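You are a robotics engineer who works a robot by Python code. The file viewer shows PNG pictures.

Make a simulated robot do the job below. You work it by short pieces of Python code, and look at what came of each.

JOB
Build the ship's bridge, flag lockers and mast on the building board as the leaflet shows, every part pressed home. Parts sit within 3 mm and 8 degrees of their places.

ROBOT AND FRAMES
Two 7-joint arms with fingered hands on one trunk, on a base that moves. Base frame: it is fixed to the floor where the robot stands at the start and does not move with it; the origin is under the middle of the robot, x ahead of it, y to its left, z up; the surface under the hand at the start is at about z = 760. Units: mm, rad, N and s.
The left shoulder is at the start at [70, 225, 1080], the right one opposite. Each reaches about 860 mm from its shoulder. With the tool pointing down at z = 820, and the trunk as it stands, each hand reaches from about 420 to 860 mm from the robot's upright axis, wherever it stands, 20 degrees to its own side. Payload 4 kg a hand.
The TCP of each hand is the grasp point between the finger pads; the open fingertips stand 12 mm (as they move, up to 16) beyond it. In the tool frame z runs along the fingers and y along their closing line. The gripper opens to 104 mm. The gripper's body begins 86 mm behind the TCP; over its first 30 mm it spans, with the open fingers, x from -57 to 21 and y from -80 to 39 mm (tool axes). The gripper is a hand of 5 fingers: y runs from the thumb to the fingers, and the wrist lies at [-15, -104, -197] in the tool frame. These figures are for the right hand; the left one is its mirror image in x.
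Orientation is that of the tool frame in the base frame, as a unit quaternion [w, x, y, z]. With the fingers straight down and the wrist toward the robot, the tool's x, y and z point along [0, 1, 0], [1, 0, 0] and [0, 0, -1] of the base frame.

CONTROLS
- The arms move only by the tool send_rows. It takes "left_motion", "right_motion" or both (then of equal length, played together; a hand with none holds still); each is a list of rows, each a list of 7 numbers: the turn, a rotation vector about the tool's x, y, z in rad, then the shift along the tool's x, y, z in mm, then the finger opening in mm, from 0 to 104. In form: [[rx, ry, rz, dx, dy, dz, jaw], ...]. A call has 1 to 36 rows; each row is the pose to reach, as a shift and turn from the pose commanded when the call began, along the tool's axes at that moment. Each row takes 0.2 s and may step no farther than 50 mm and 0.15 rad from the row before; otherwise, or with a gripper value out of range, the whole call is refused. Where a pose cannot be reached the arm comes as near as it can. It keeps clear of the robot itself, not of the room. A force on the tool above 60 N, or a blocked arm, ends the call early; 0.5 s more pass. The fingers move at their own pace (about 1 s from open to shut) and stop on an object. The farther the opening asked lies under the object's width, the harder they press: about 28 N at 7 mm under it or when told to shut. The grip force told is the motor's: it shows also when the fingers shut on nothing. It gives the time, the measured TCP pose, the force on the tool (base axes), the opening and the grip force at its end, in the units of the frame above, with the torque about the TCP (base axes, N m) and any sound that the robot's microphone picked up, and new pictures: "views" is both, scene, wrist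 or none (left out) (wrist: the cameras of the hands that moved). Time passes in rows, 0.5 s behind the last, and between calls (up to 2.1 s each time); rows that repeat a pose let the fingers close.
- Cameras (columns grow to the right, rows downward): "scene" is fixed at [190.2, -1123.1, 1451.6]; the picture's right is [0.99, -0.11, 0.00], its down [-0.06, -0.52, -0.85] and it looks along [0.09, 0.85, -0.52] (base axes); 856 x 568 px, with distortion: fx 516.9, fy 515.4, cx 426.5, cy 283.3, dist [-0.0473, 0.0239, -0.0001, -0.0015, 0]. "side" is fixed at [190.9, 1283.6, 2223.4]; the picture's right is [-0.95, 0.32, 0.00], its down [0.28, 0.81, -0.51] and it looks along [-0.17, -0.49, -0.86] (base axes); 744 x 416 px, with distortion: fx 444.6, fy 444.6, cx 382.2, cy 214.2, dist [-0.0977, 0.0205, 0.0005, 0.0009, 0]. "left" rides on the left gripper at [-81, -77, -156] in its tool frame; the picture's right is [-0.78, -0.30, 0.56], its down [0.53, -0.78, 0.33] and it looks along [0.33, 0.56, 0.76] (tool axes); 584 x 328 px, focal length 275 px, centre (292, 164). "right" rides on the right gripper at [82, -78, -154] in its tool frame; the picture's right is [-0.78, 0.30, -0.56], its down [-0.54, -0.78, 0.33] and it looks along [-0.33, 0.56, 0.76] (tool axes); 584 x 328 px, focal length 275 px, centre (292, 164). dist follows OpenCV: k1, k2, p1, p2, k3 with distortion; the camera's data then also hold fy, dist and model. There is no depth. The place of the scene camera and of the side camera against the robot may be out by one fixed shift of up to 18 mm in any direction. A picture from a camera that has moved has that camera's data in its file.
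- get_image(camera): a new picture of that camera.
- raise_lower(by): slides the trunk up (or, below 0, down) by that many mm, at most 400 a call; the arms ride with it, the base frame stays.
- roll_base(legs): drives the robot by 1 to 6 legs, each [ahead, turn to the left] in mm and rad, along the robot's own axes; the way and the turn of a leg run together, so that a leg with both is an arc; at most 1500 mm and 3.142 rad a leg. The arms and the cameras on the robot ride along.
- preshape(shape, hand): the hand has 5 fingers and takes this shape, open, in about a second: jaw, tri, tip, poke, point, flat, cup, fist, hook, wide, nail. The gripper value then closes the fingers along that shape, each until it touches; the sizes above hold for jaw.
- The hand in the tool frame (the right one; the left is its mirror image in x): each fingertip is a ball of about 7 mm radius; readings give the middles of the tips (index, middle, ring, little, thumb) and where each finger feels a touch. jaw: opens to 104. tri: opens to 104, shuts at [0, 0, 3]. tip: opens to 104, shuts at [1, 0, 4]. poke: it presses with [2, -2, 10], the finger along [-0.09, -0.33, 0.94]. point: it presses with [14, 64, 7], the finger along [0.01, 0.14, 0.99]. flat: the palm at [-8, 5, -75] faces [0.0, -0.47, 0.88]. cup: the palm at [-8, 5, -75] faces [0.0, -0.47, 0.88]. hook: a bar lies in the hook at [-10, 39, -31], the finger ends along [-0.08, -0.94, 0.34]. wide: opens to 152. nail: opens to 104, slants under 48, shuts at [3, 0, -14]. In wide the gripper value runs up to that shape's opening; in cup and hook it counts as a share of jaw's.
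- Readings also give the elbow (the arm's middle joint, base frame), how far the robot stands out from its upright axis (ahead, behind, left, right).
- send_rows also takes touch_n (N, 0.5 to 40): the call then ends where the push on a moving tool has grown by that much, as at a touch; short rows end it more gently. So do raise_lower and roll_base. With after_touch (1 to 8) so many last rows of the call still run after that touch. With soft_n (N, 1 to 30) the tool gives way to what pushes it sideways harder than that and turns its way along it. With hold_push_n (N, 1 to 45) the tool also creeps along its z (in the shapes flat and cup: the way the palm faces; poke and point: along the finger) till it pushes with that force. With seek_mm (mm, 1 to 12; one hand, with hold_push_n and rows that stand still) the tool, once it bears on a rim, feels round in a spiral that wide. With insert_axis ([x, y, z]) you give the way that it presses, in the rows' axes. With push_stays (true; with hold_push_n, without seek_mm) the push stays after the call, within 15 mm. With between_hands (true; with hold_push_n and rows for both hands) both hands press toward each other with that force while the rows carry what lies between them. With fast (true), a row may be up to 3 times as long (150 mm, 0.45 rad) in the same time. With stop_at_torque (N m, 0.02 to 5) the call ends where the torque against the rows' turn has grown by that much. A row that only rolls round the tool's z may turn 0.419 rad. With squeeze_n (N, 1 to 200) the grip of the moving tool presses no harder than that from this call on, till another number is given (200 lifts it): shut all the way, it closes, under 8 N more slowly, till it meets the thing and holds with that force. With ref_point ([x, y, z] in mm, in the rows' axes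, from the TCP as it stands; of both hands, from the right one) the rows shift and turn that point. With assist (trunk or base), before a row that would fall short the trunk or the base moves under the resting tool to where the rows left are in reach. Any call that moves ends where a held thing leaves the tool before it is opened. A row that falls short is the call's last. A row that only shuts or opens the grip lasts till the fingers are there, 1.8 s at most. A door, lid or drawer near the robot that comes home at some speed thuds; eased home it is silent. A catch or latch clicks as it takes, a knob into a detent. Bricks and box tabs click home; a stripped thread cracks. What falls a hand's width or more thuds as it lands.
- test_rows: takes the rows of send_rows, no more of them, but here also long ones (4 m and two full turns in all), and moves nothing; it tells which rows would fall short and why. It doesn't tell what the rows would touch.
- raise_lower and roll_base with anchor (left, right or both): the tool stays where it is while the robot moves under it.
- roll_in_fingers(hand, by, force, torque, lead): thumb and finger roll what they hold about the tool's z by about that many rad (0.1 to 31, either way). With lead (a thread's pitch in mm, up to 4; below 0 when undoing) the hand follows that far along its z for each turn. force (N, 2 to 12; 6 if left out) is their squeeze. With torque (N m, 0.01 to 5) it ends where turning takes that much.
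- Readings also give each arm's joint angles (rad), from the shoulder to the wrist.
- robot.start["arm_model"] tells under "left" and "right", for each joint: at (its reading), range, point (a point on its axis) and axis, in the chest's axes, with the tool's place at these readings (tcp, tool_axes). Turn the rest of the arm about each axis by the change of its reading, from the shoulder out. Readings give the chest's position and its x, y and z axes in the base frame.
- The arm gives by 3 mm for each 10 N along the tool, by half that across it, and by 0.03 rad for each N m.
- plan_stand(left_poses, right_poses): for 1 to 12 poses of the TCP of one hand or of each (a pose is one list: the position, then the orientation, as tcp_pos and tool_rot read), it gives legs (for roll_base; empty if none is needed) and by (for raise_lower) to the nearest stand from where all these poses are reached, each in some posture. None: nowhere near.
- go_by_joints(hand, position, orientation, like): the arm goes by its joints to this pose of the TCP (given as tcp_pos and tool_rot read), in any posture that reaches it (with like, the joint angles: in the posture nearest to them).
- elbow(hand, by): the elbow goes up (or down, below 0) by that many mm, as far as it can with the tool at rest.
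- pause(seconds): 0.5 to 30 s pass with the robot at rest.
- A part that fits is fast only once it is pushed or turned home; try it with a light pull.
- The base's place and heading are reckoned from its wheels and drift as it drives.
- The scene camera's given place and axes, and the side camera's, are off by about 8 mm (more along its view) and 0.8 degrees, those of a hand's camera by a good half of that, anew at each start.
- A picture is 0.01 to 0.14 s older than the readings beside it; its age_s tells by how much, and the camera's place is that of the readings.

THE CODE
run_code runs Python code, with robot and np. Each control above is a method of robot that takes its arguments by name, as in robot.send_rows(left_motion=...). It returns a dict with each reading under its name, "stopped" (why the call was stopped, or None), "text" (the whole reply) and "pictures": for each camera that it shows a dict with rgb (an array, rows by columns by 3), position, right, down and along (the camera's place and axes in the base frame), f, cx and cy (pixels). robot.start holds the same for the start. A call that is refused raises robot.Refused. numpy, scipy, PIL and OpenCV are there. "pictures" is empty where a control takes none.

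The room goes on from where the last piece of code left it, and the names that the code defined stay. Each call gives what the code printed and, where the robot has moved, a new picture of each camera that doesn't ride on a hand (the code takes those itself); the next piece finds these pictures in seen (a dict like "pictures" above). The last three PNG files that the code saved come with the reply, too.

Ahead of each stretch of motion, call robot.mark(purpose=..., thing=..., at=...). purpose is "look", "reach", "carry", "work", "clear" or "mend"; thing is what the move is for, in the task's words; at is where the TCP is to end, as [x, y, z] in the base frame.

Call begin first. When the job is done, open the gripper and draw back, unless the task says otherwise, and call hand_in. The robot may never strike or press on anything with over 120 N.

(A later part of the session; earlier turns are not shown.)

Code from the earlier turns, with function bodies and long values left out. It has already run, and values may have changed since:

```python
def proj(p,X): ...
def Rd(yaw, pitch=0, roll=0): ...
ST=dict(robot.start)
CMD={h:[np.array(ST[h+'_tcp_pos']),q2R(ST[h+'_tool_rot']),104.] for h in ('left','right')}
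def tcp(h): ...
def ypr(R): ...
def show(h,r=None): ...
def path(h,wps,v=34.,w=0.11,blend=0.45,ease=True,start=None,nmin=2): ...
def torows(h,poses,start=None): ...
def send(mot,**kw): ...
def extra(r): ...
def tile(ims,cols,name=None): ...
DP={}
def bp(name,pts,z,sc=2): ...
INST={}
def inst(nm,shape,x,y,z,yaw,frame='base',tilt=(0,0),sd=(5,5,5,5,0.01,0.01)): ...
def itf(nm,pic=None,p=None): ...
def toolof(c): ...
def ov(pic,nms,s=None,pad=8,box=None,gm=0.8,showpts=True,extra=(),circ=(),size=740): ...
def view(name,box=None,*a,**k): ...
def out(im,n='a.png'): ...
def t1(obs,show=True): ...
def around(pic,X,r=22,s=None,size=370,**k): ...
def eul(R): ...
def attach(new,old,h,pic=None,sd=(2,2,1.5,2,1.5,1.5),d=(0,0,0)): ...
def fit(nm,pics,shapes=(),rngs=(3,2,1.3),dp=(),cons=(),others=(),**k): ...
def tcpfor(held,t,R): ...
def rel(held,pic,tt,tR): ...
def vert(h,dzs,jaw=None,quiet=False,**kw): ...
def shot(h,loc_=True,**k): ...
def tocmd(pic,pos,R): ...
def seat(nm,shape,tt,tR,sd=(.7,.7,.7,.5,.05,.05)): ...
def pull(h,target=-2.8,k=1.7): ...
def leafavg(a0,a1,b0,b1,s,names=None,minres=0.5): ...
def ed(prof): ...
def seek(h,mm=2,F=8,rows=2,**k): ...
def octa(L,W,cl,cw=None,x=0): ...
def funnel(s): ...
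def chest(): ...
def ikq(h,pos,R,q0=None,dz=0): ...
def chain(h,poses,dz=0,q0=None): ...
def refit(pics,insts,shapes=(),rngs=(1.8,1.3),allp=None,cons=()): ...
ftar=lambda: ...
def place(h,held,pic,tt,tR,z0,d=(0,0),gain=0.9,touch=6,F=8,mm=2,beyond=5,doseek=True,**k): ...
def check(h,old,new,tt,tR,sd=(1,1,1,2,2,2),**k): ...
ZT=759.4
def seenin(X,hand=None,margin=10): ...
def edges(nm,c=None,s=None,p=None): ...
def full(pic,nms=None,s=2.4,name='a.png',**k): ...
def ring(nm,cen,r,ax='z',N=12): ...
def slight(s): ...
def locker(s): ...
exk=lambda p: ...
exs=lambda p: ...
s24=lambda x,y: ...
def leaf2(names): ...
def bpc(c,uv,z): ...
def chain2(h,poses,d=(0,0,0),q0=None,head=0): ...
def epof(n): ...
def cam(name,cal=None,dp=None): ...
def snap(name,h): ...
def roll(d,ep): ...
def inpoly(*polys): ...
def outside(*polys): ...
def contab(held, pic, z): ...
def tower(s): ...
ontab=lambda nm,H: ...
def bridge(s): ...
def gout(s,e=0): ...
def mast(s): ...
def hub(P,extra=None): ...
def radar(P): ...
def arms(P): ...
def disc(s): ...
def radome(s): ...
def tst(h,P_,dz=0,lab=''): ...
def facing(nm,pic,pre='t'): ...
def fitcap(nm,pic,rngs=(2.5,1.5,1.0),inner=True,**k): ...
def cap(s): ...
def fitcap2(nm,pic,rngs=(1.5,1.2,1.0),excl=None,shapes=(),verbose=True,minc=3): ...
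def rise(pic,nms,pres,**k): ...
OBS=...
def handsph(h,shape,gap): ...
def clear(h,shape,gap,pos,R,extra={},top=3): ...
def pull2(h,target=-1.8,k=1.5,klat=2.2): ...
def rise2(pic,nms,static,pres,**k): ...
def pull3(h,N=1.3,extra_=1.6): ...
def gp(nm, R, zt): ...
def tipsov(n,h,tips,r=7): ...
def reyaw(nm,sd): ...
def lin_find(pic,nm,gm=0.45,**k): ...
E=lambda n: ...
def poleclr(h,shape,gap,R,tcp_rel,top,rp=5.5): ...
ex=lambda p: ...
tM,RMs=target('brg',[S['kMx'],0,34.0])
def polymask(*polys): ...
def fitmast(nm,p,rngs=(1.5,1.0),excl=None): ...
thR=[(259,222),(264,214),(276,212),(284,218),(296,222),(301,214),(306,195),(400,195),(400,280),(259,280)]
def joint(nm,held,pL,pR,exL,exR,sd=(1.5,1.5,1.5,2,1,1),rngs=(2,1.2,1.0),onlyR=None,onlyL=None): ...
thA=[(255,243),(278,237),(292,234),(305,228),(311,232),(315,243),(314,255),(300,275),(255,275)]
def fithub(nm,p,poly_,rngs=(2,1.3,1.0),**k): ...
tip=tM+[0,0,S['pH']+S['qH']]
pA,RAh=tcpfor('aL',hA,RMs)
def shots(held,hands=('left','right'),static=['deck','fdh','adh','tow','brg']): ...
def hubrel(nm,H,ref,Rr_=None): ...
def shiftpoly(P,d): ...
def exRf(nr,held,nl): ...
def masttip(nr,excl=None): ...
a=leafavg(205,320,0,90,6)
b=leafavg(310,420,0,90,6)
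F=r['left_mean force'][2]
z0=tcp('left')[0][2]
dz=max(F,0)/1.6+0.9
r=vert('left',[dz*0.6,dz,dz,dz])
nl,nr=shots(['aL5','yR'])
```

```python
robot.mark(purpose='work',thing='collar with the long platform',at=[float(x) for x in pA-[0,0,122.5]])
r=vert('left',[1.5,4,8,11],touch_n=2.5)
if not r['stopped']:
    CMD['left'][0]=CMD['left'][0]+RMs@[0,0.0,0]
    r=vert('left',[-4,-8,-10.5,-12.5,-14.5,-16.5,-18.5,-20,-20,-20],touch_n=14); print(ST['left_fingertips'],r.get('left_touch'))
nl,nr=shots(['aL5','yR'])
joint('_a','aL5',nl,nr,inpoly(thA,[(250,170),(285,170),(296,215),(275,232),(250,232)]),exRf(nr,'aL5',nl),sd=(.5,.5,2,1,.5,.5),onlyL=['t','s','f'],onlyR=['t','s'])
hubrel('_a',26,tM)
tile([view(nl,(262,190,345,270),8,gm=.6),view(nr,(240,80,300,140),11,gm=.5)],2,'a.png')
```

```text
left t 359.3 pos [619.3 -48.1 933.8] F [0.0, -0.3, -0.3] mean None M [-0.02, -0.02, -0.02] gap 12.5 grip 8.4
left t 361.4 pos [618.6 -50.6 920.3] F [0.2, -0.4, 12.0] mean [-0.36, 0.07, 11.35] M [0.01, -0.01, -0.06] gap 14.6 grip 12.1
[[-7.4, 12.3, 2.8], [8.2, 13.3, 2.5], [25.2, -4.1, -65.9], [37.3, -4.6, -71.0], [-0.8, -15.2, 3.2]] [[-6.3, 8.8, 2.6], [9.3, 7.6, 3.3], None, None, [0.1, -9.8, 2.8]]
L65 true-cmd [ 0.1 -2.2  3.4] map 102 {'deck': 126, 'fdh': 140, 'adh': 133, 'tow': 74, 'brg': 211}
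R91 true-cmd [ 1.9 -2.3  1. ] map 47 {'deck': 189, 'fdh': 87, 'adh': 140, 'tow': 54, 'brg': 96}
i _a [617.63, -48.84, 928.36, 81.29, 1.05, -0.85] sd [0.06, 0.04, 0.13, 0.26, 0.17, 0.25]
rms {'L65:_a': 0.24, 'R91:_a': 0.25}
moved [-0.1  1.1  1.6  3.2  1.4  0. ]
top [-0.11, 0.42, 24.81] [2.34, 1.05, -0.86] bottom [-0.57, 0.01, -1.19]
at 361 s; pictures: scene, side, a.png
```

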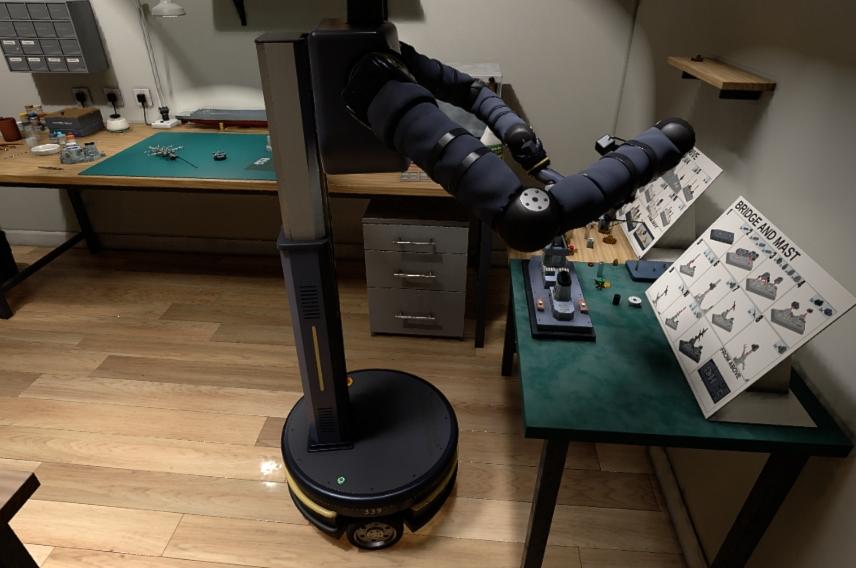

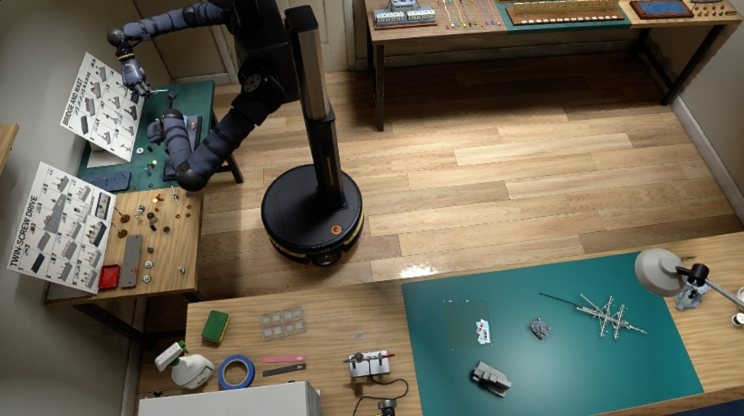

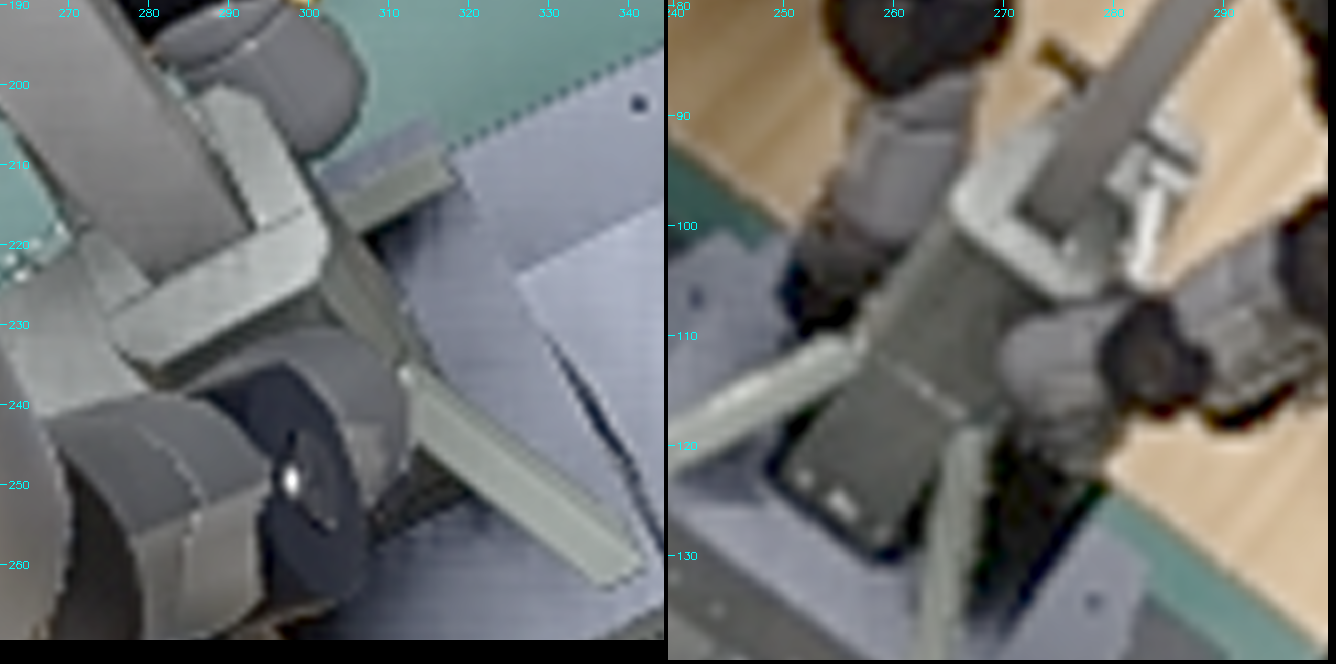

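```python
tA=tM+[0,0,26.]; seat('colA','colA',tA,RMs)
tB0,RB0=itf('colB0'); yB=eul(RB0)[0]-90
for k in('cone2','sleeve2','drum','rprop'): print(k,OBS[k])
P_=[p for p in seenin(np.r_[OBS['cone2'][0],770]) if p in DP][:6]; print(P_)
def cyl(c,r,z0,z1,N=12): return [(np.r_[c[0]+r*np.cos(a),c[1]+r*np.sin(a),z],np.r_[c[0]+r*np.cos(a+2*np.pi/N),c[1]+r*np.sin(a+2*np.pi/N),z]) for a in np.arange(N)*2*np.pi/N for z in(z0,z1)]
L_=[l for k in('cone2','sleeve2','drum') for l in cyl(OBS[k][0],OBS[k][1],ZT,OBS[k][2])]
tile([around(p,[780,160,775],r=65,size=460,gm=.7,lines=L_) for p in ['L48','L37']+P_[:4]],3,'a.png')
for pt in(0,-6,-12):
  for rl in(0,5,10):
    RB=Rd(yB,pt,rl); PB=tB0+[0,0,-7]-RB@[0,0,3.5]
    print(pt,rl,poleclr('left','tri',13,Rd(0,pt,rl),np.array([0,0,-7.])-Rd(0,pt,rl)@[0,0,3.5],41.5,rp=4.5)[0],[clear('left','tri',g_,PB+[0,0,a],RB) for a,g_ in((0,14),(0,20.5))])
```

```text
cone2 ((756, 149), 7, 778)
sleeve2 ((805, 188), 6, 808)
drum ((751, 204), 16, 803)
rprop ((727, 111), 24, 785)
['R48', 'R47', 'R63', 'R55', 'R56', 'R57']
0 0 8.4 [[('sleeve2', 3.0), ('cone2', 4.0), ('shaft2', 7.5)], [('cone2', -0.7), ('sleeve2', 3.0), ('shaft2', 7.5)]]
0 5 8.5 [[('cone2', 4.0), ('sleeve2', 7.5), ('shaft2', 10.1)], [('cone2', -0.8), ('sleeve2', 7.5), ('shaft2', 10.1)]]
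0 10 5.7 [[('cone2', 3.9), ('sleeve2', 12.1), ('shaft2', 14.2)], [('cone2', -0.9), ('sleeve2', 12.1), ('shaft2', 14.2)]]
-6 0 6.6 [[('shaft2', -0.6), ('sleeve2', 5.4), ('cone2', 6.3)], [('shaft2', -0.6), ('cone2', 0.9), ('sleeve2', 5.4)]]
-6 5 6.7 [[('shaft2', 3.1), ('cone2', 6.2), ('sleeve2', 9.5)], [('cone2', 0.9), ('shaft2', 3.1), ('sleeve2', 9.5)]]
-6 10 6.8 [[('cone2', 6.1), ('shaft2', 8.7), ('sleeve2', 13.9)], [('cone2', 0.8), ('shaft2', 8.7), ('sleeve2', 13.9)]]
-12 0 4.6 [[('shaft2', -9.5), ('cone2', 8.1), ('sleeve2', 8.2)], [('shaft2', -9.5), ('cone2', 3.0), ('sleeve2', 8.2)]]
-12 5 4.6 [[('shaft2', -2.9), ('cone2', 8.0), ('sleeve2', 12.0)], [('shaft2', -2.9), ('cone2', 2.9), ('sleeve2', 12.0)]]
-12 10 4.8 [[('shaft2', 4.9), ('cone2', 8.0), ('sleeve2', 16.1)], [('cone2', 2.8), ('shaft2', 4.9), ('sleeve2', 16.1)]]
at 361 s; pictures: a.png
```

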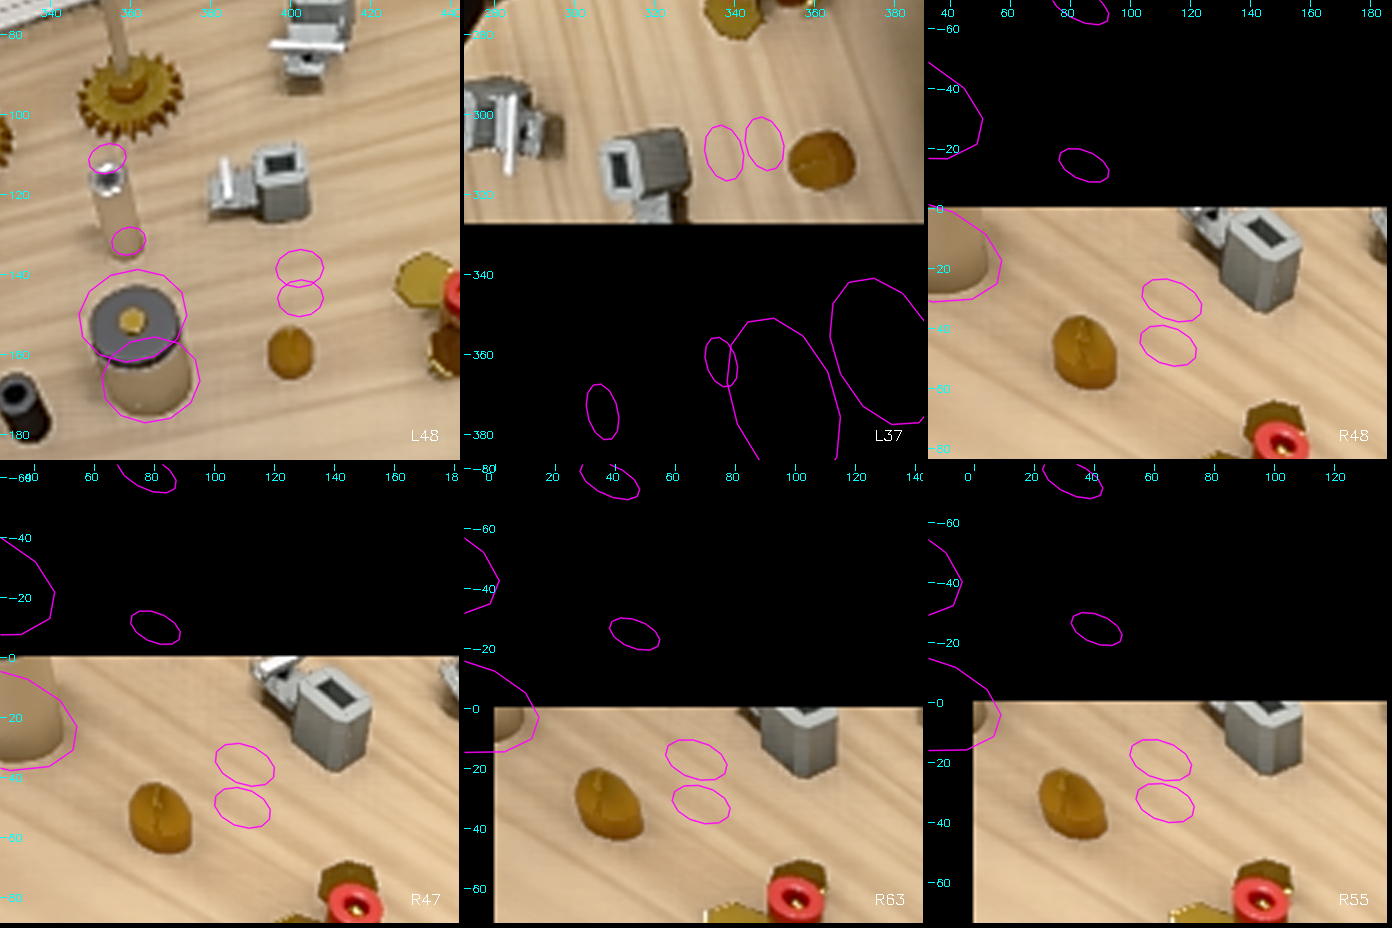

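```python
X=t1({'L48':(400.4,159.5),'L37':(362,311.3),'R48':(76,48.3),'R47':(81,55.3)})
OBS['cone2']=(X[:2],7,777)
X2=bp('L48',[(355,115.6)],800,sc=1); print(X2, bp('L48',[(360,132.5)],ZT,sc=1))
for p in [p for p in seenin([802,188,800]) if p in DP]: print(p,proj(cam(p),[802,188,800]).round(0),end='; ')
for pt in(0,):
  for rl in(0,5,8):
    RB=Rd(yB,pt,rl); PB=tB0+[0,0,-8]-RB@[0,0,3.5]
    print(pt,rl,poleclr('left','tri',13,Rd(0,pt,rl),np.array([0,0,-8.])-Rd(0,pt,rl)@[0,0,3.5],41.5,rp=4.5)[0],[clear('left','tri',g_,PB+[0,0,a],RB) for a,g_ in((0,14),(0,22),(25,23))])
```

```text
[732.  163.4 770.5] err 4.93
[[804.1 188.8 800. ]] [[803.6 188.1 759.4]]
L7 [[299.  14.]]; L6 [[318.  33.]]; L22 [[319.  21.]]; L11 [[327.  28.]]; L49 [[349.  76.]]; L50 [[348.  76.]]; L5 [[354. 113.]]; L16 [[155.  73.]]; L18 [[159.  73.]]; L19 [[159.  73.]]; L48 [[356. 116.]]; L17 [[176.  84.]]; L15 [[188.  90.]]; L2 [[424. 125.]]; R43 [[388.  58.]]; R42 [[379.  65.]]; R73 [[335. 113.]]; R71 [[335. 113.]]; L20 [[235. 118.]]; L21 [[235. 118.]]; R72 [[333. 113.]]; R70 [[331. 114.]]; R75 [[341. 117.]]; L3 [[432. 144.]]; R74 [[333. 119.]]; L0 [[380.  68.]]; R37 [[455. 123.]]; R36 [[433. 131.]]; R80 [[351. 103.]]; R81 [[351. 103.]]; R82 [[351. 103.]]; R83 [[351. 103.]]; R84 [[351. 103.]]; R85 [[351. 103.]]; R86 [[351. 103.]]; R87 [[351. 103.]]; R88 [[351. 103.]]; R90 [[351. 103.]]; R89 [[351. 103.]]; R91 [[351. 103.]]; 0 0 8.4 [[('sleeve2', 2.4), ('shaft2', 7.5), ('gear2', 20.3)], [('sleeve2', 2.4), ('shaft2', 7.5), ('gear2', 17.0)], [('shaft2', 9.7), ('sleeve2', 24.3), ('rprop', 26.1)]]
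0 5 8.5 [[('sleeve2', 6.8), ('shaft2', 10.1), ('rprop', 19.4)], [('sleeve2', 6.8), ('shaft2', 10.1), ('rprop', 16.2)], [('shaft2', 11.4), ('rprop', 26.0), ('gear2', 27.8)]]
0 8 7.3 [[('sleeve2', 9.6), ('shaft2', 12.6), ('rprop', 18.5)], [('sleeve2', 9.6), ('shaft2', 12.6), ('rprop', 15.2)], [('shaft2', 13.0), ('rprop', 26.0), ('gear2', 28.1)]]
at 361 s; pictures: none, as the robot has not moved
```

```python
OBS['sleeve2']=((803.8,188.4),6,801)
RB=Rd(yB,0,7); PB=tB0+[0,0,-8]-RB@[0,0,3.5]
offL=np.array([0.7,3.3,4.2])
p,R,_=CMD['left']; q=p+[0,0,7.6]
ps=[(p+[0,0,4.5],R,0),(q,R,0),(q,R,30),(q+[0,0,1],R,30)]
ps+=path('left',[(q+RMs@[14,0,22],R,30),(q+RMs@[62,0,42],R,30),((720,105,915),Rd(-19,0,-3),30),(PB+offL+[-8,0,70],RB,29),(PB+offL+[-1,0,24],RB,29)],start=list(ps[-1]),v=24,w=0.09)
def polepath(h,ps,off=(0,0,0),shape='tri'):
    o=[]
    for q_,R_,j in ps:
        Sp=handsph(h,shape,max(j/2+7.5,14)); P=Sp[:,:3]@R_.T+q_+off-tM; dz=np.clip(P[:,2],0,113.5)
        o.append(round(float((np.linalg.norm(P-np.c_[np.zeros((len(P),2)),dz],axis=1)-Sp[:,3]-4.5).min())))
    return o
print(len(ps),polepath('left',ps,[0,-1,-3]),[clear('left','tri',j/2+7.5,q_-offL,R_,top=1) for q_,R_,j in ps[-8:]])
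print(robot.test_rows(left_motion=torows('left',ps))['text'][:60])
robot.mark(purpose='reach',thing='collar with the short platform',at=[float(x) for x in PB])
if min(polepath('left',ps[2:],[0,-1,-3]))>3:
    r=send({'left':ps}); show('left'); extra(r)
    nl=shot('left'); nr=shots(['yR'],hands=('right',))[0]
    I=INST['colB0']; INST['colB0l']=dict(I,p=I['p'].copy(),p0=I['p'].copy(),sd=np.array([1,1,.3,1.5,.1,.1]))
    fit('colB0l',[nl],rngs=(1.5,1.0),minc=4); print(INST['colB0l']['p']-I['p'])
    tile([ov(nl,['colB0l'],size=660,gm=.6,pad=45),ov(nr,['colA','mast','brg'],size=660,gm=.6,box=(225,25,345,150))],2,'a.png')
```

```text
21 [1, 1, 8, 8, 10, 10, 22, 41, 62, 83, 104, 99, 97, 94, 92, 91, 95, 101, 105, 107, 107] [[('rprop', 112.5)], [('shaft2', 98.3)], [('shaft2', 77.0)], [('shaft2', 55.8)], [('shaft2', 35.2)], [('shaft2', 19.5)], [('shaft2', 14.9)], [('shaft2', 13.3)]]
every row is in reach
left fingertips at the last pose, as n
left t 366.9 pos [791.6 137.8 801. ] ypr [-20.6  -0.3   6.5] F [0.1, 0.2, -0.5] M [0.04, 0.01, 0.05] gap 29.9 grip 0.2 stopped None
   q [1.199, 0.459, -1.803, 1.19, 0.754, -0.623, 0.85] chest [140.6, -2.0, 1262.0]
  >> left joints allow a turn about the tool's z of: [0.175, -1.571]
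d L66 [-0.39, -0.89, 0.31, -0.35, -0.29, -0.49] sd [0.76, 0.7, 0.54, 0.22, 0.21, 0.25]
rms {}
map 45 0.06
true-cmd [-0.46, -3.88, -4.73] [-0.09, -0.27, -0.62]
R92 true-cmd [ 2.7 -2.4  0.6] map 47 {'deck': 187, 'fdh': 87, 'adh': 141, 'tow': 54, 'brg': 94}
i colB0l [792.5, 136.21, 781.94, 69.24, -0.05, -0.04] sd [0.13, 0.09, 0.22, 0.25, 0.09, 0.09]
rms {'L66:colB0l': 0.18}
[-0.3 -0.5  0.7 -0.1 -0.  -0. ]
at 367 s; pictures: scene, side, a.png
```

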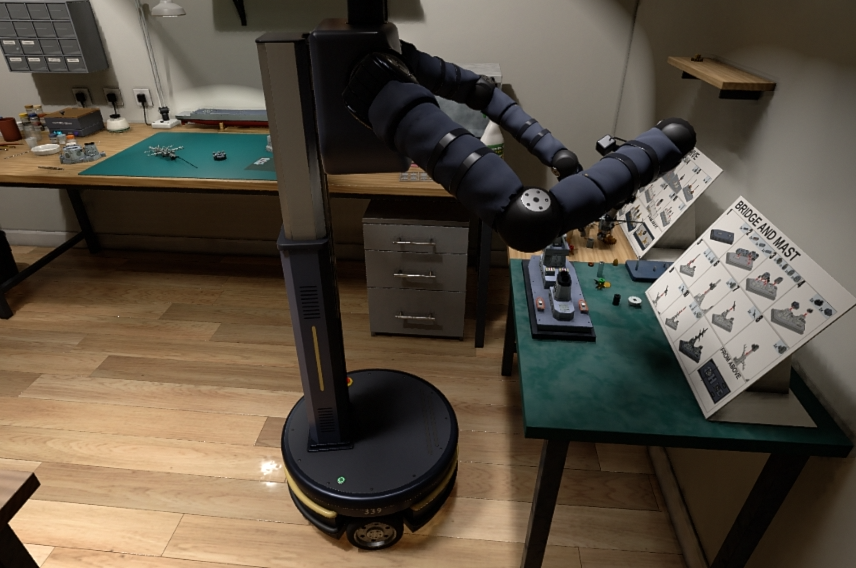

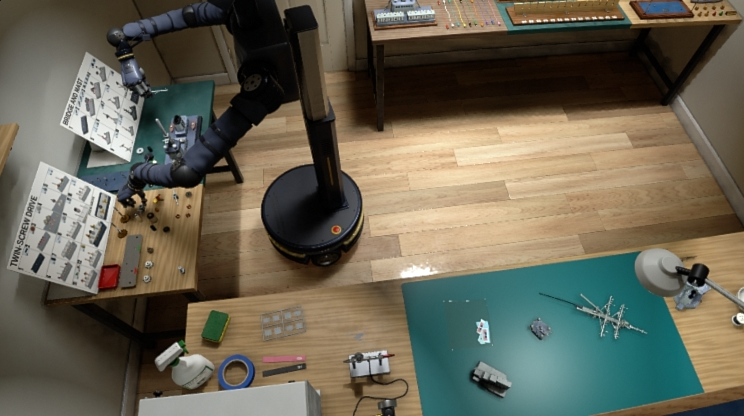

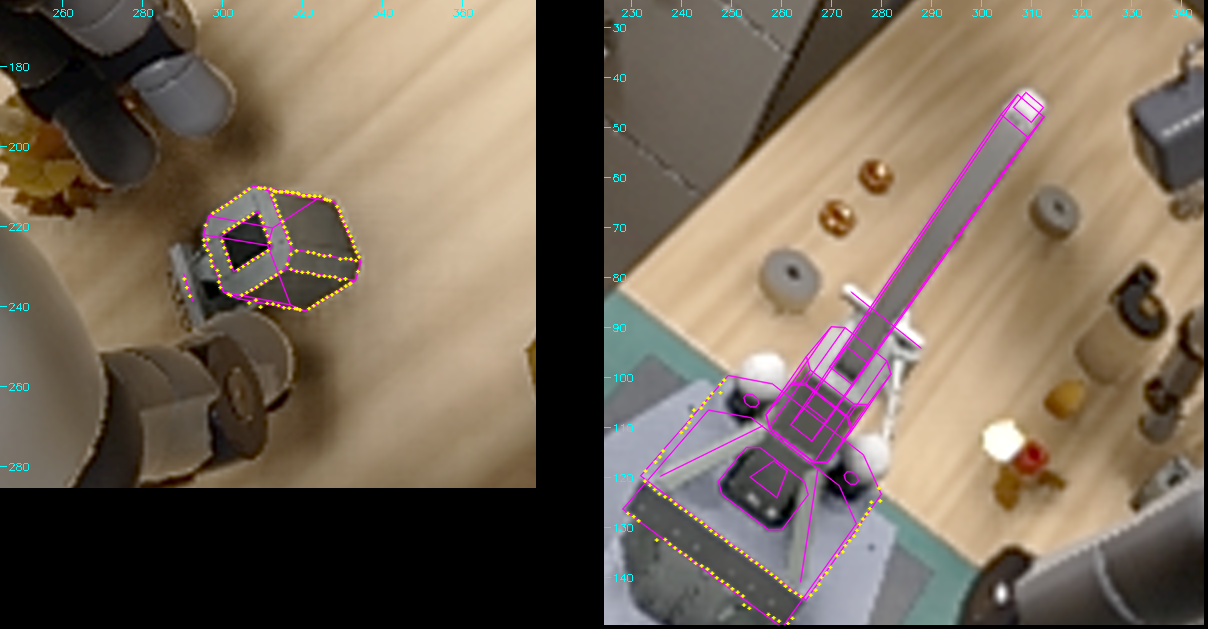

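```python
print(ST['left_fingertips'])
tB0,RB0=itf('colB0l'); yB=eul(RB0)[0]-90; RB=Rd(yB,0,7); PB=np.r_[tB0[:2],781.4]+[0,0,-8]-RB@[-0.2,0,3.5]
robot.mark(purpose='reach',thing='collar with the short platform',at=[float(x) for x in PB])
cl,cRl=tocmd(nl,PB,RB)
r=send({'left':path('left',[(cl+[0,0,12],cRl,29),(cl,cRl,29)],v=5)},touch_n=3); show('left'); extra(r); print(r.get('left_touch'),ST['left_fingertips'])
nl=shot('left'); I=INST['colB0l']; INST['_z']=dict(I,p=I['p'].copy(),p0=I['p'].copy(),sd=np.array([1,1,.3,1,.1,.1]))
fit('_z',[nl],rngs=(1.5,1.0),minc=4); dd=INST['_z']['p']-I['p']; err=RB.T@(toolof(cam(nl))[0]-PB-dd[:3]); print(dd,'tcp err in tool axes',err,ypr(toolof(cam(nl))[1])-ypr(RB))
if not r['stopped'] and np.abs(err).max()<3:
    cl=cl-RB@(err*0.6)
    r=send({'left':[(cl,cRl,29),(cl,cRl,0),(cl,cRl,0),(cl,cRl,0)]},squeeze_n=12); show('left'); extra(r); print(ST['left_fingertips'],r.get('left_touch'))
    nl=shot('left'); attach('bL','_z','left',nl,sd=(1.5,1.5,.4,5,2,2))
out(ov(nl,['bL'],size=700,gm=.5,pad=25),'b.png')
```

```text
[[-8.2, 21.7, 3.9], [9.2, 21.7, 4.2], [24.9, -6.3, -55.3], [36.8, -9.4, -61.9], [-0.7, -23.1, 2.7]]
left t 368.9 pos [792.1 137.9 778.4] ypr [-20.7   0.1   7. ] F [0.6, -0.8, -1.0] M [-0.01, -0.01, 0.01] gap 29.9 grip 0.2 stopped None
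   q [1.15, 0.428, -1.798, 1.124, 0.707, -0.588, 0.864] chest [140.6, -1.9, 1262.0]
  >> left joints allow a turn about the tool's z of: [0.175, -1.571]
None [[-8.2, 21.7, 3.9], [9.2, 21.7, 4.2], [24.9, -6.3, -55.3], [36.8, -9.4, -61.9], [-0.7, -23.1, 2.7]]
d L67 [0.34, -0.99, 1.16, -0.35, 0.56, -0.81] sd [0.77, 0.7, 0.56, 0.23, 0.2, 0.24]
rms {}
map 42 0.06
true-cmd [-0.87, -3.04, -4.76] [-0.02, -0.18, -0.69]
i _z [792.16, 135.96, 782.19, 69.23, -0.15, 0.0] sd [0.16, 0.1, 0.23, 0.26, 0.09, 0.09]
rms {'L67:_z': 0.21}
[-0.3 -0.2  0.2 -0.  -0.1  0. ] tcp err in tool axes [ 0.9 -0.5  0.4] [ 0.1  0.1 -0.1]
left t 371.0 pos [790.5 137.9 776.6] ypr [-20.7   0.1   7. ] F [-0.2, 0.1, 0.1] M [0.01, -0.02, 0.0] gap 12.2 grip 11.8 stopped None
   q [1.148, 0.429, -1.796, 1.129, 0.702, -0.592, 0.869] chest [140.6, -1.9, 1262.0]
  >> left joints allow a turn about the tool's z of: [0.175, -1.571]
[[-8.2, 12.5, 4.0], [7.8, 13.1, 4.0], [24.6, -6.9, -63.1], [35.5, -6.8, -67.5], [0.1, -13.3, 2.8]] [[-4.7, 9.2, 3.3], [6.9, 8.4, 3.4], None, None, [-0.8, -8.2, 3.1]]
d L68 [-0.17, -0.53, 1.3, 0.15, 0.13, 0.34] sd [0.77, 0.7, 0.56, 0.23, 0.2, 0.24]
rms {}
map 40 0.06
true-cmd [-1.99, -3.01, -5.2] [-0.04, -0.14, -0.67]
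at 371 s; pictures: scene, side, b.png
```

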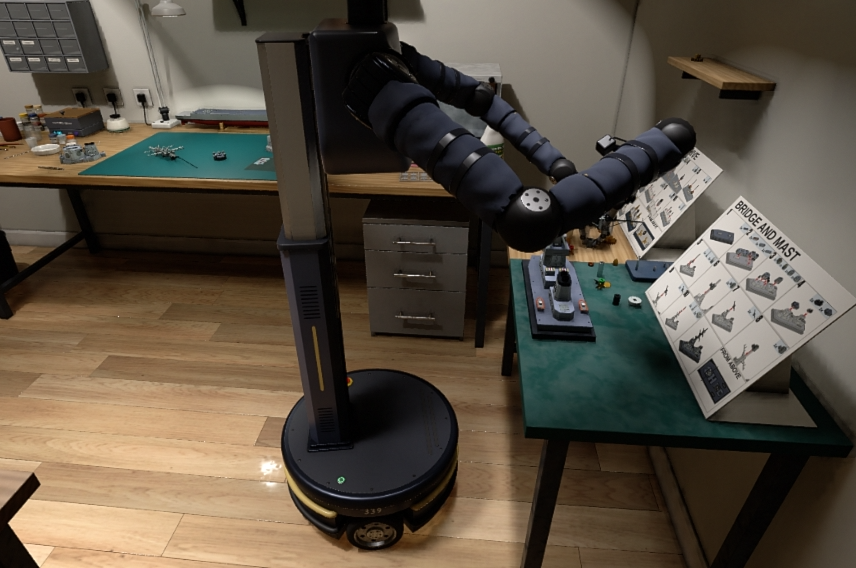

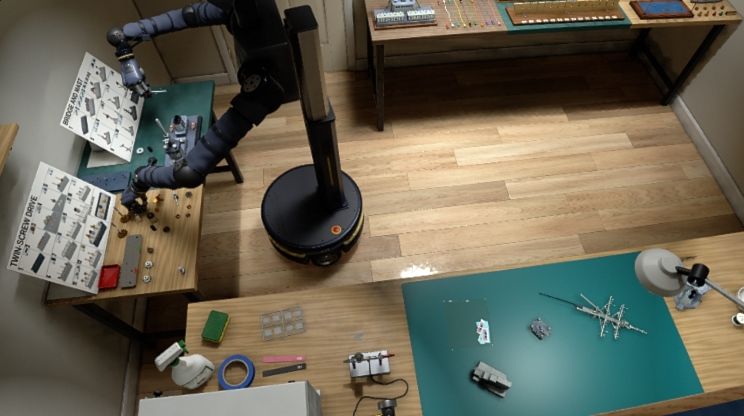

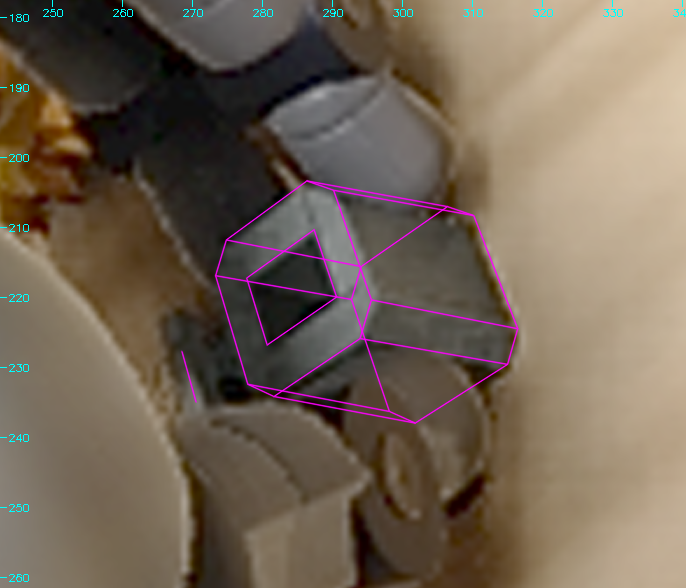

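```python
thB=[(255,238),(272,234),(284,234),(292,229),(300,226),(308,229),(313,238),(313,255),(300,275),(255,275)]
p0=INST['bL']['p'].copy(); fithub('bL','L68',thB,only=['t','h','s','f']); print(INST['bL']['p']-p0)
I=INST['yR']; INST['yR2']=dict(I,p=I['p'].copy(),p0=I['p'].copy(),sd=np.array([1,1,.5,3,2,2.])); fithub('yR2','R92',thR); print(INST['yR2']['p']-I['p'])
tile([ov('L68',['bL'],size=660,gm=.5,pad=10),ov('R92',['yR2'],size=660,gm=.6,box=(195,130,315,245))],2,'a.png')
hY=tip+[0,0,24+9.]; pYh,RYh=tcpfor('yR2',hY,RMs); print(pYh,ypr(RYh))
offR=np.array([-1.5,2.2,-0.3]); pr0,Rr0,_=CMD['right']; pl0,Rl0,_=CMD['left']
pr=path('right',[(pYh+offR+[6,-75,22],RYh,0),(pYh+offR+[0,0,18],RYh,0),(pYh+offR,RYh,0)],v=15,w=0.06)
pl=path('left',[(pl0+[-2,0,45],Rl0,0),(pl0+[-22,-3,110],Rl0,0),((650,92,1052),Rd(-18,0,7),0)],v=27)
print(len(pl),len(pr),[clear('left','tri',14,q+[-1,-3,-5],R,top=1) for q,R,j in pl[:6]])
print(robot.test_rows(left_motion=torows('left',pl+[pl[-1]]*max(0,len(pr)-len(pl))),right_motion=torows('right',pr+[pr[-1]]*max(0,len(pl)-len(pr))))['text'][:300])
```

```text
i bL [0.52, 0.43, 6.17, 92.57, 4.95, 1.72] sd [0.13, 0.14, 0.25, 0.27, 0.21, 0.21]
rms {'L68:bL': 0.18}
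[-0.7 -0.5  0.7  2.6 -1.8  1.6]
i yR2 [0.24, -0.28, 5.93, -8.49, -0.46, -6.5] sd [0.17, 0.17, 0.34, 0.16, 0.37, 0.19]
rms {'R92:yR2': 0.25}
[-0.2 -0.7  0.2 -0.2 -0.2  0.8]
[ 617.1  -49.  1044.2] [87.4  0.5  6.5]
14 16 [[('shaft2', 13.7)], [('shaft2', 15.4)], [('shaft2', 22.2)], [('shaft2', 42.2)], [('shaft2', 62.9)], [('shaft2', 83.5)]]
every row is in reach
left fingertips at the last pose, as now bent (base frame): [[661.0, 81.0, 1044.0], [665.0, 96.0, 1045.0], [650.0, 111.0, 1114.0], [653.0, 121.0, 1120.0], [638.0, 97.0, 1046.0]]
right fingertips at the last pose, as now bent (base frame): [[610.0, -34.0, 1042.0], [628.0, -35.0,
at 371 s; pictures: scene, side, a.png
```

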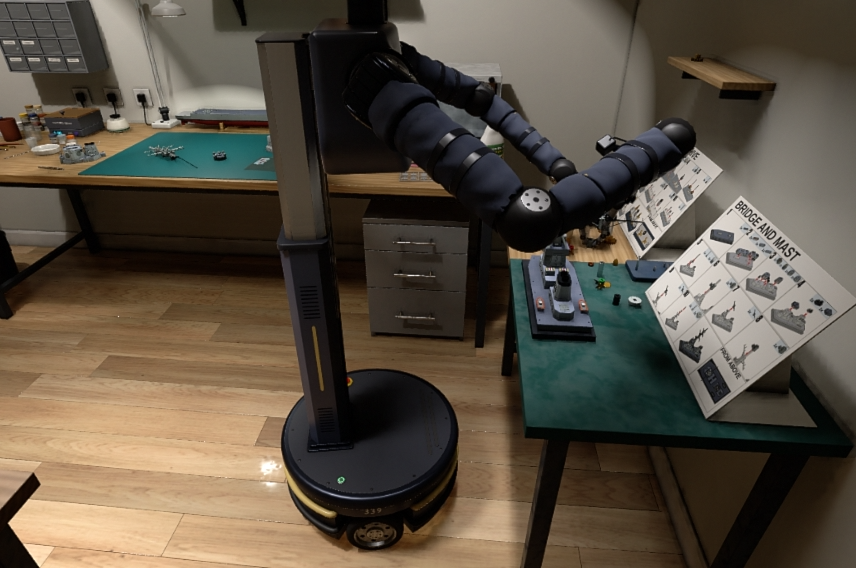

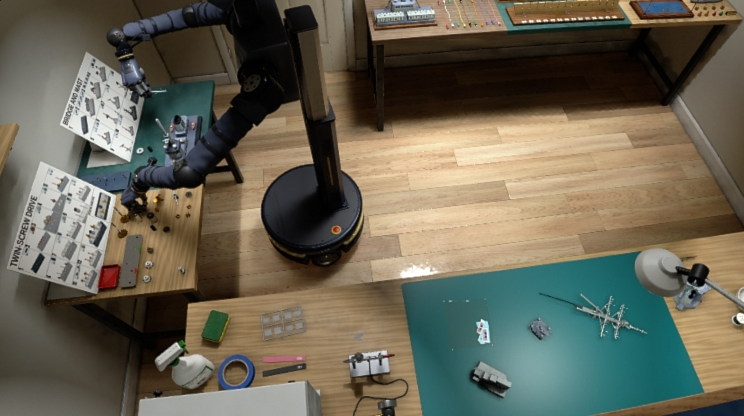

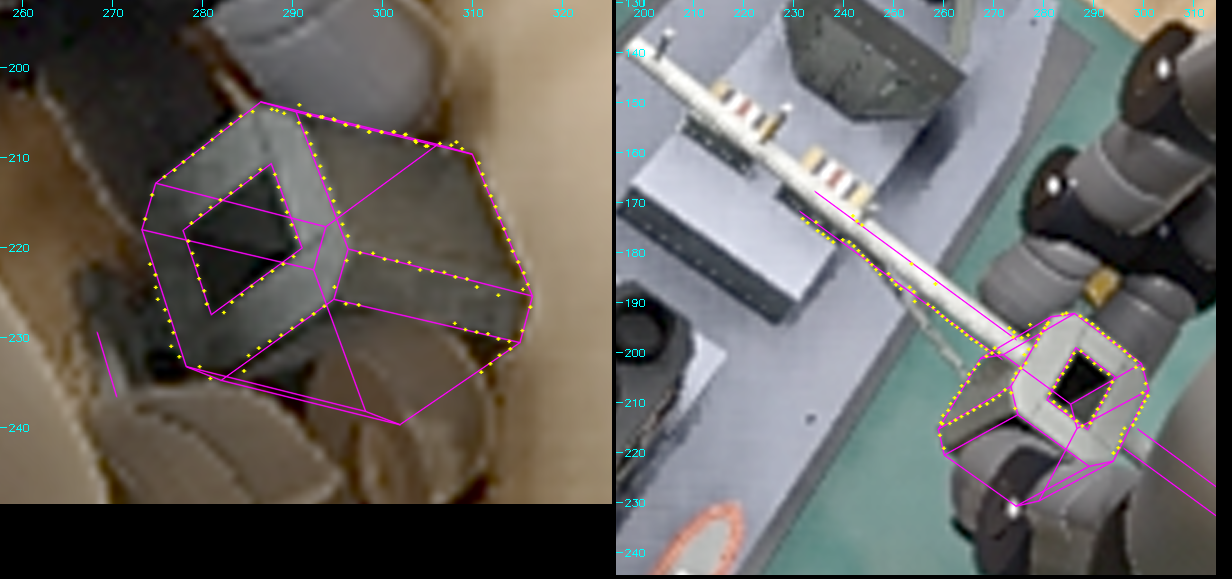

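```python
INST['yR2']['p'][3]=-10.7; INST['yR2']['p0']=INST['yR2']['p'].copy(); fithub('yR2','R92',thR)
out(ov('R92',['yR2'],size=660,gm=.6,box=(195,130,315,245)),'b.png')
pYh,RYh=tcpfor('yR2',hY,RMs); print(pYh,ypr(RYh))
pr=path('right',[(pYh+offR+[6,-75,22],RYh,0),(pYh+offR+[0,0,18],RYh,0),(pYh+offR,RYh,0)],v=16,w=0.06)
robot.mark(purpose='carry',thing='long yard',at=[float(x) for x in pYh-[0,0,96.5]])
r=send({'left':pl,'right':pr}); show('left'); show('right'); extra(r)
print(ST['left_fingertips'],r.get('left_touch'),ST['right_fingertips'],r.get('right_touch'))
nl,nr=shots(['bL','yR2'])
I=INST['yR2']; INST['yR3']=dict(I,p=I['p'].copy(),p0=I['p'].copy(),sd=np.array([1,1,.5,3,2,2.])); fithub('yR3',nr,thR); d,e=rel('yR3',nr,hY,RMs)
t,R=itf('yR3',cam(nr)); inst('_a','yardL',*t,0); INST['_a']['p'][3:]=eul(R)
full(nl,['_a','mast','colA','brg','deck','fdh'],name='c.png')
tile([ov(nr,['yR3','mast','colA'],size=660,gm=.6,box=(195,130,315,290)),around(nl,tip+[0,0,15],r=40,size=660,gm=.6,lines=list(edges('_a',cam(nl)).values())+list(edges('mast',cam(nl)).values()))],2,'a.png')
```

```text
i yR2 [0.27, -0.27, 6.06, -11.03, -0.06, -6.38] sd [0.18, 0.17, 0.34, 0.15, 0.38, 0.18]
rms {'R92:yR2': 0.13}
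[ 617.1  -49.  1044. ] [89.9  1.2  6.3]
left t 374.4 pos [ 650.5   93.2 1048.5] ypr [-18.2  -0.3   6.6] F [0.3, -0.3, -0.7] M [-0.01, 0.0, 0.03] gap 12.7 grip 11.6 stopped None
   q [1.602, 0.686, -1.656, 2.089, 0.927, -1.316, 1.15] chest [140.7, -1.8, 1262.5]
right t 374.4 pos [ 619.9  -47.1 1045.7] ypr [90.   1.5  6.4] F [-0.9, 0.4, -0.9] M [0.0, -0.01, 0.0] gap 12.7 grip 8.3 stopped None
   q [1.037, 0.527, -0.899, 1.705, 1.595, -1.464, -0.532] chest [140.7, -1.8, 1262.5]
  >> left joints allow a turn about the tool's z of: [3.84, -2.094]
  >> right joints allow a turn about the tool's z of: [3.316, -2.443]
[[-9.3, 13.0, 3.2], [7.4, 13.2, 2.9], [25.4, -5.8, -65.4], [36.6, -5.9, -70.8], [-1.4, -12.4, 3.0]] [[-5.7, 9.6, 3.8], [5.6, 8.7, 2.5], None, None, [-1.6, -7.8, 3.5]] [[8.7, 12.9, 4.3], [-8.9, 12.8, 3.4], [-24.9, -4.0, -65.7], [-36.6, -5.6, -69.9], [0.4, -13.5, 2.8]] [[4.5, 8.1, 2.7], [-8.5, 7.3, 3.8], None, None, [-0.4, -9.1, 3.4]]
L69 true-cmd [ 0.1  0.4 -3.8] map 38 {'deck': 168, 'fdh': 110, 'adh': 0, 'tow': 78, 'brg': 219}
R93 true-cmd [ 3.3 -2.4  1.4] map 28 {'deck': 128, 'fdh': 101, 'adh': 0, 'tow': 40, 'brg': 152}
i yR3 [0.78, -0.85, 5.62, -12.43, -0.06, -8.01] sd [0.17, 0.17, 0.33, 0.15, 0.37, 0.18]
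rms {'R93:yR3': 0.13}
part - target (target axes): [0.74, -2.23, 0.62] yaw,pitch,roll [-1.34, -0.09, -1.5]
at 374 s; pictures: scene, side, b.png, c.png, a.png
```

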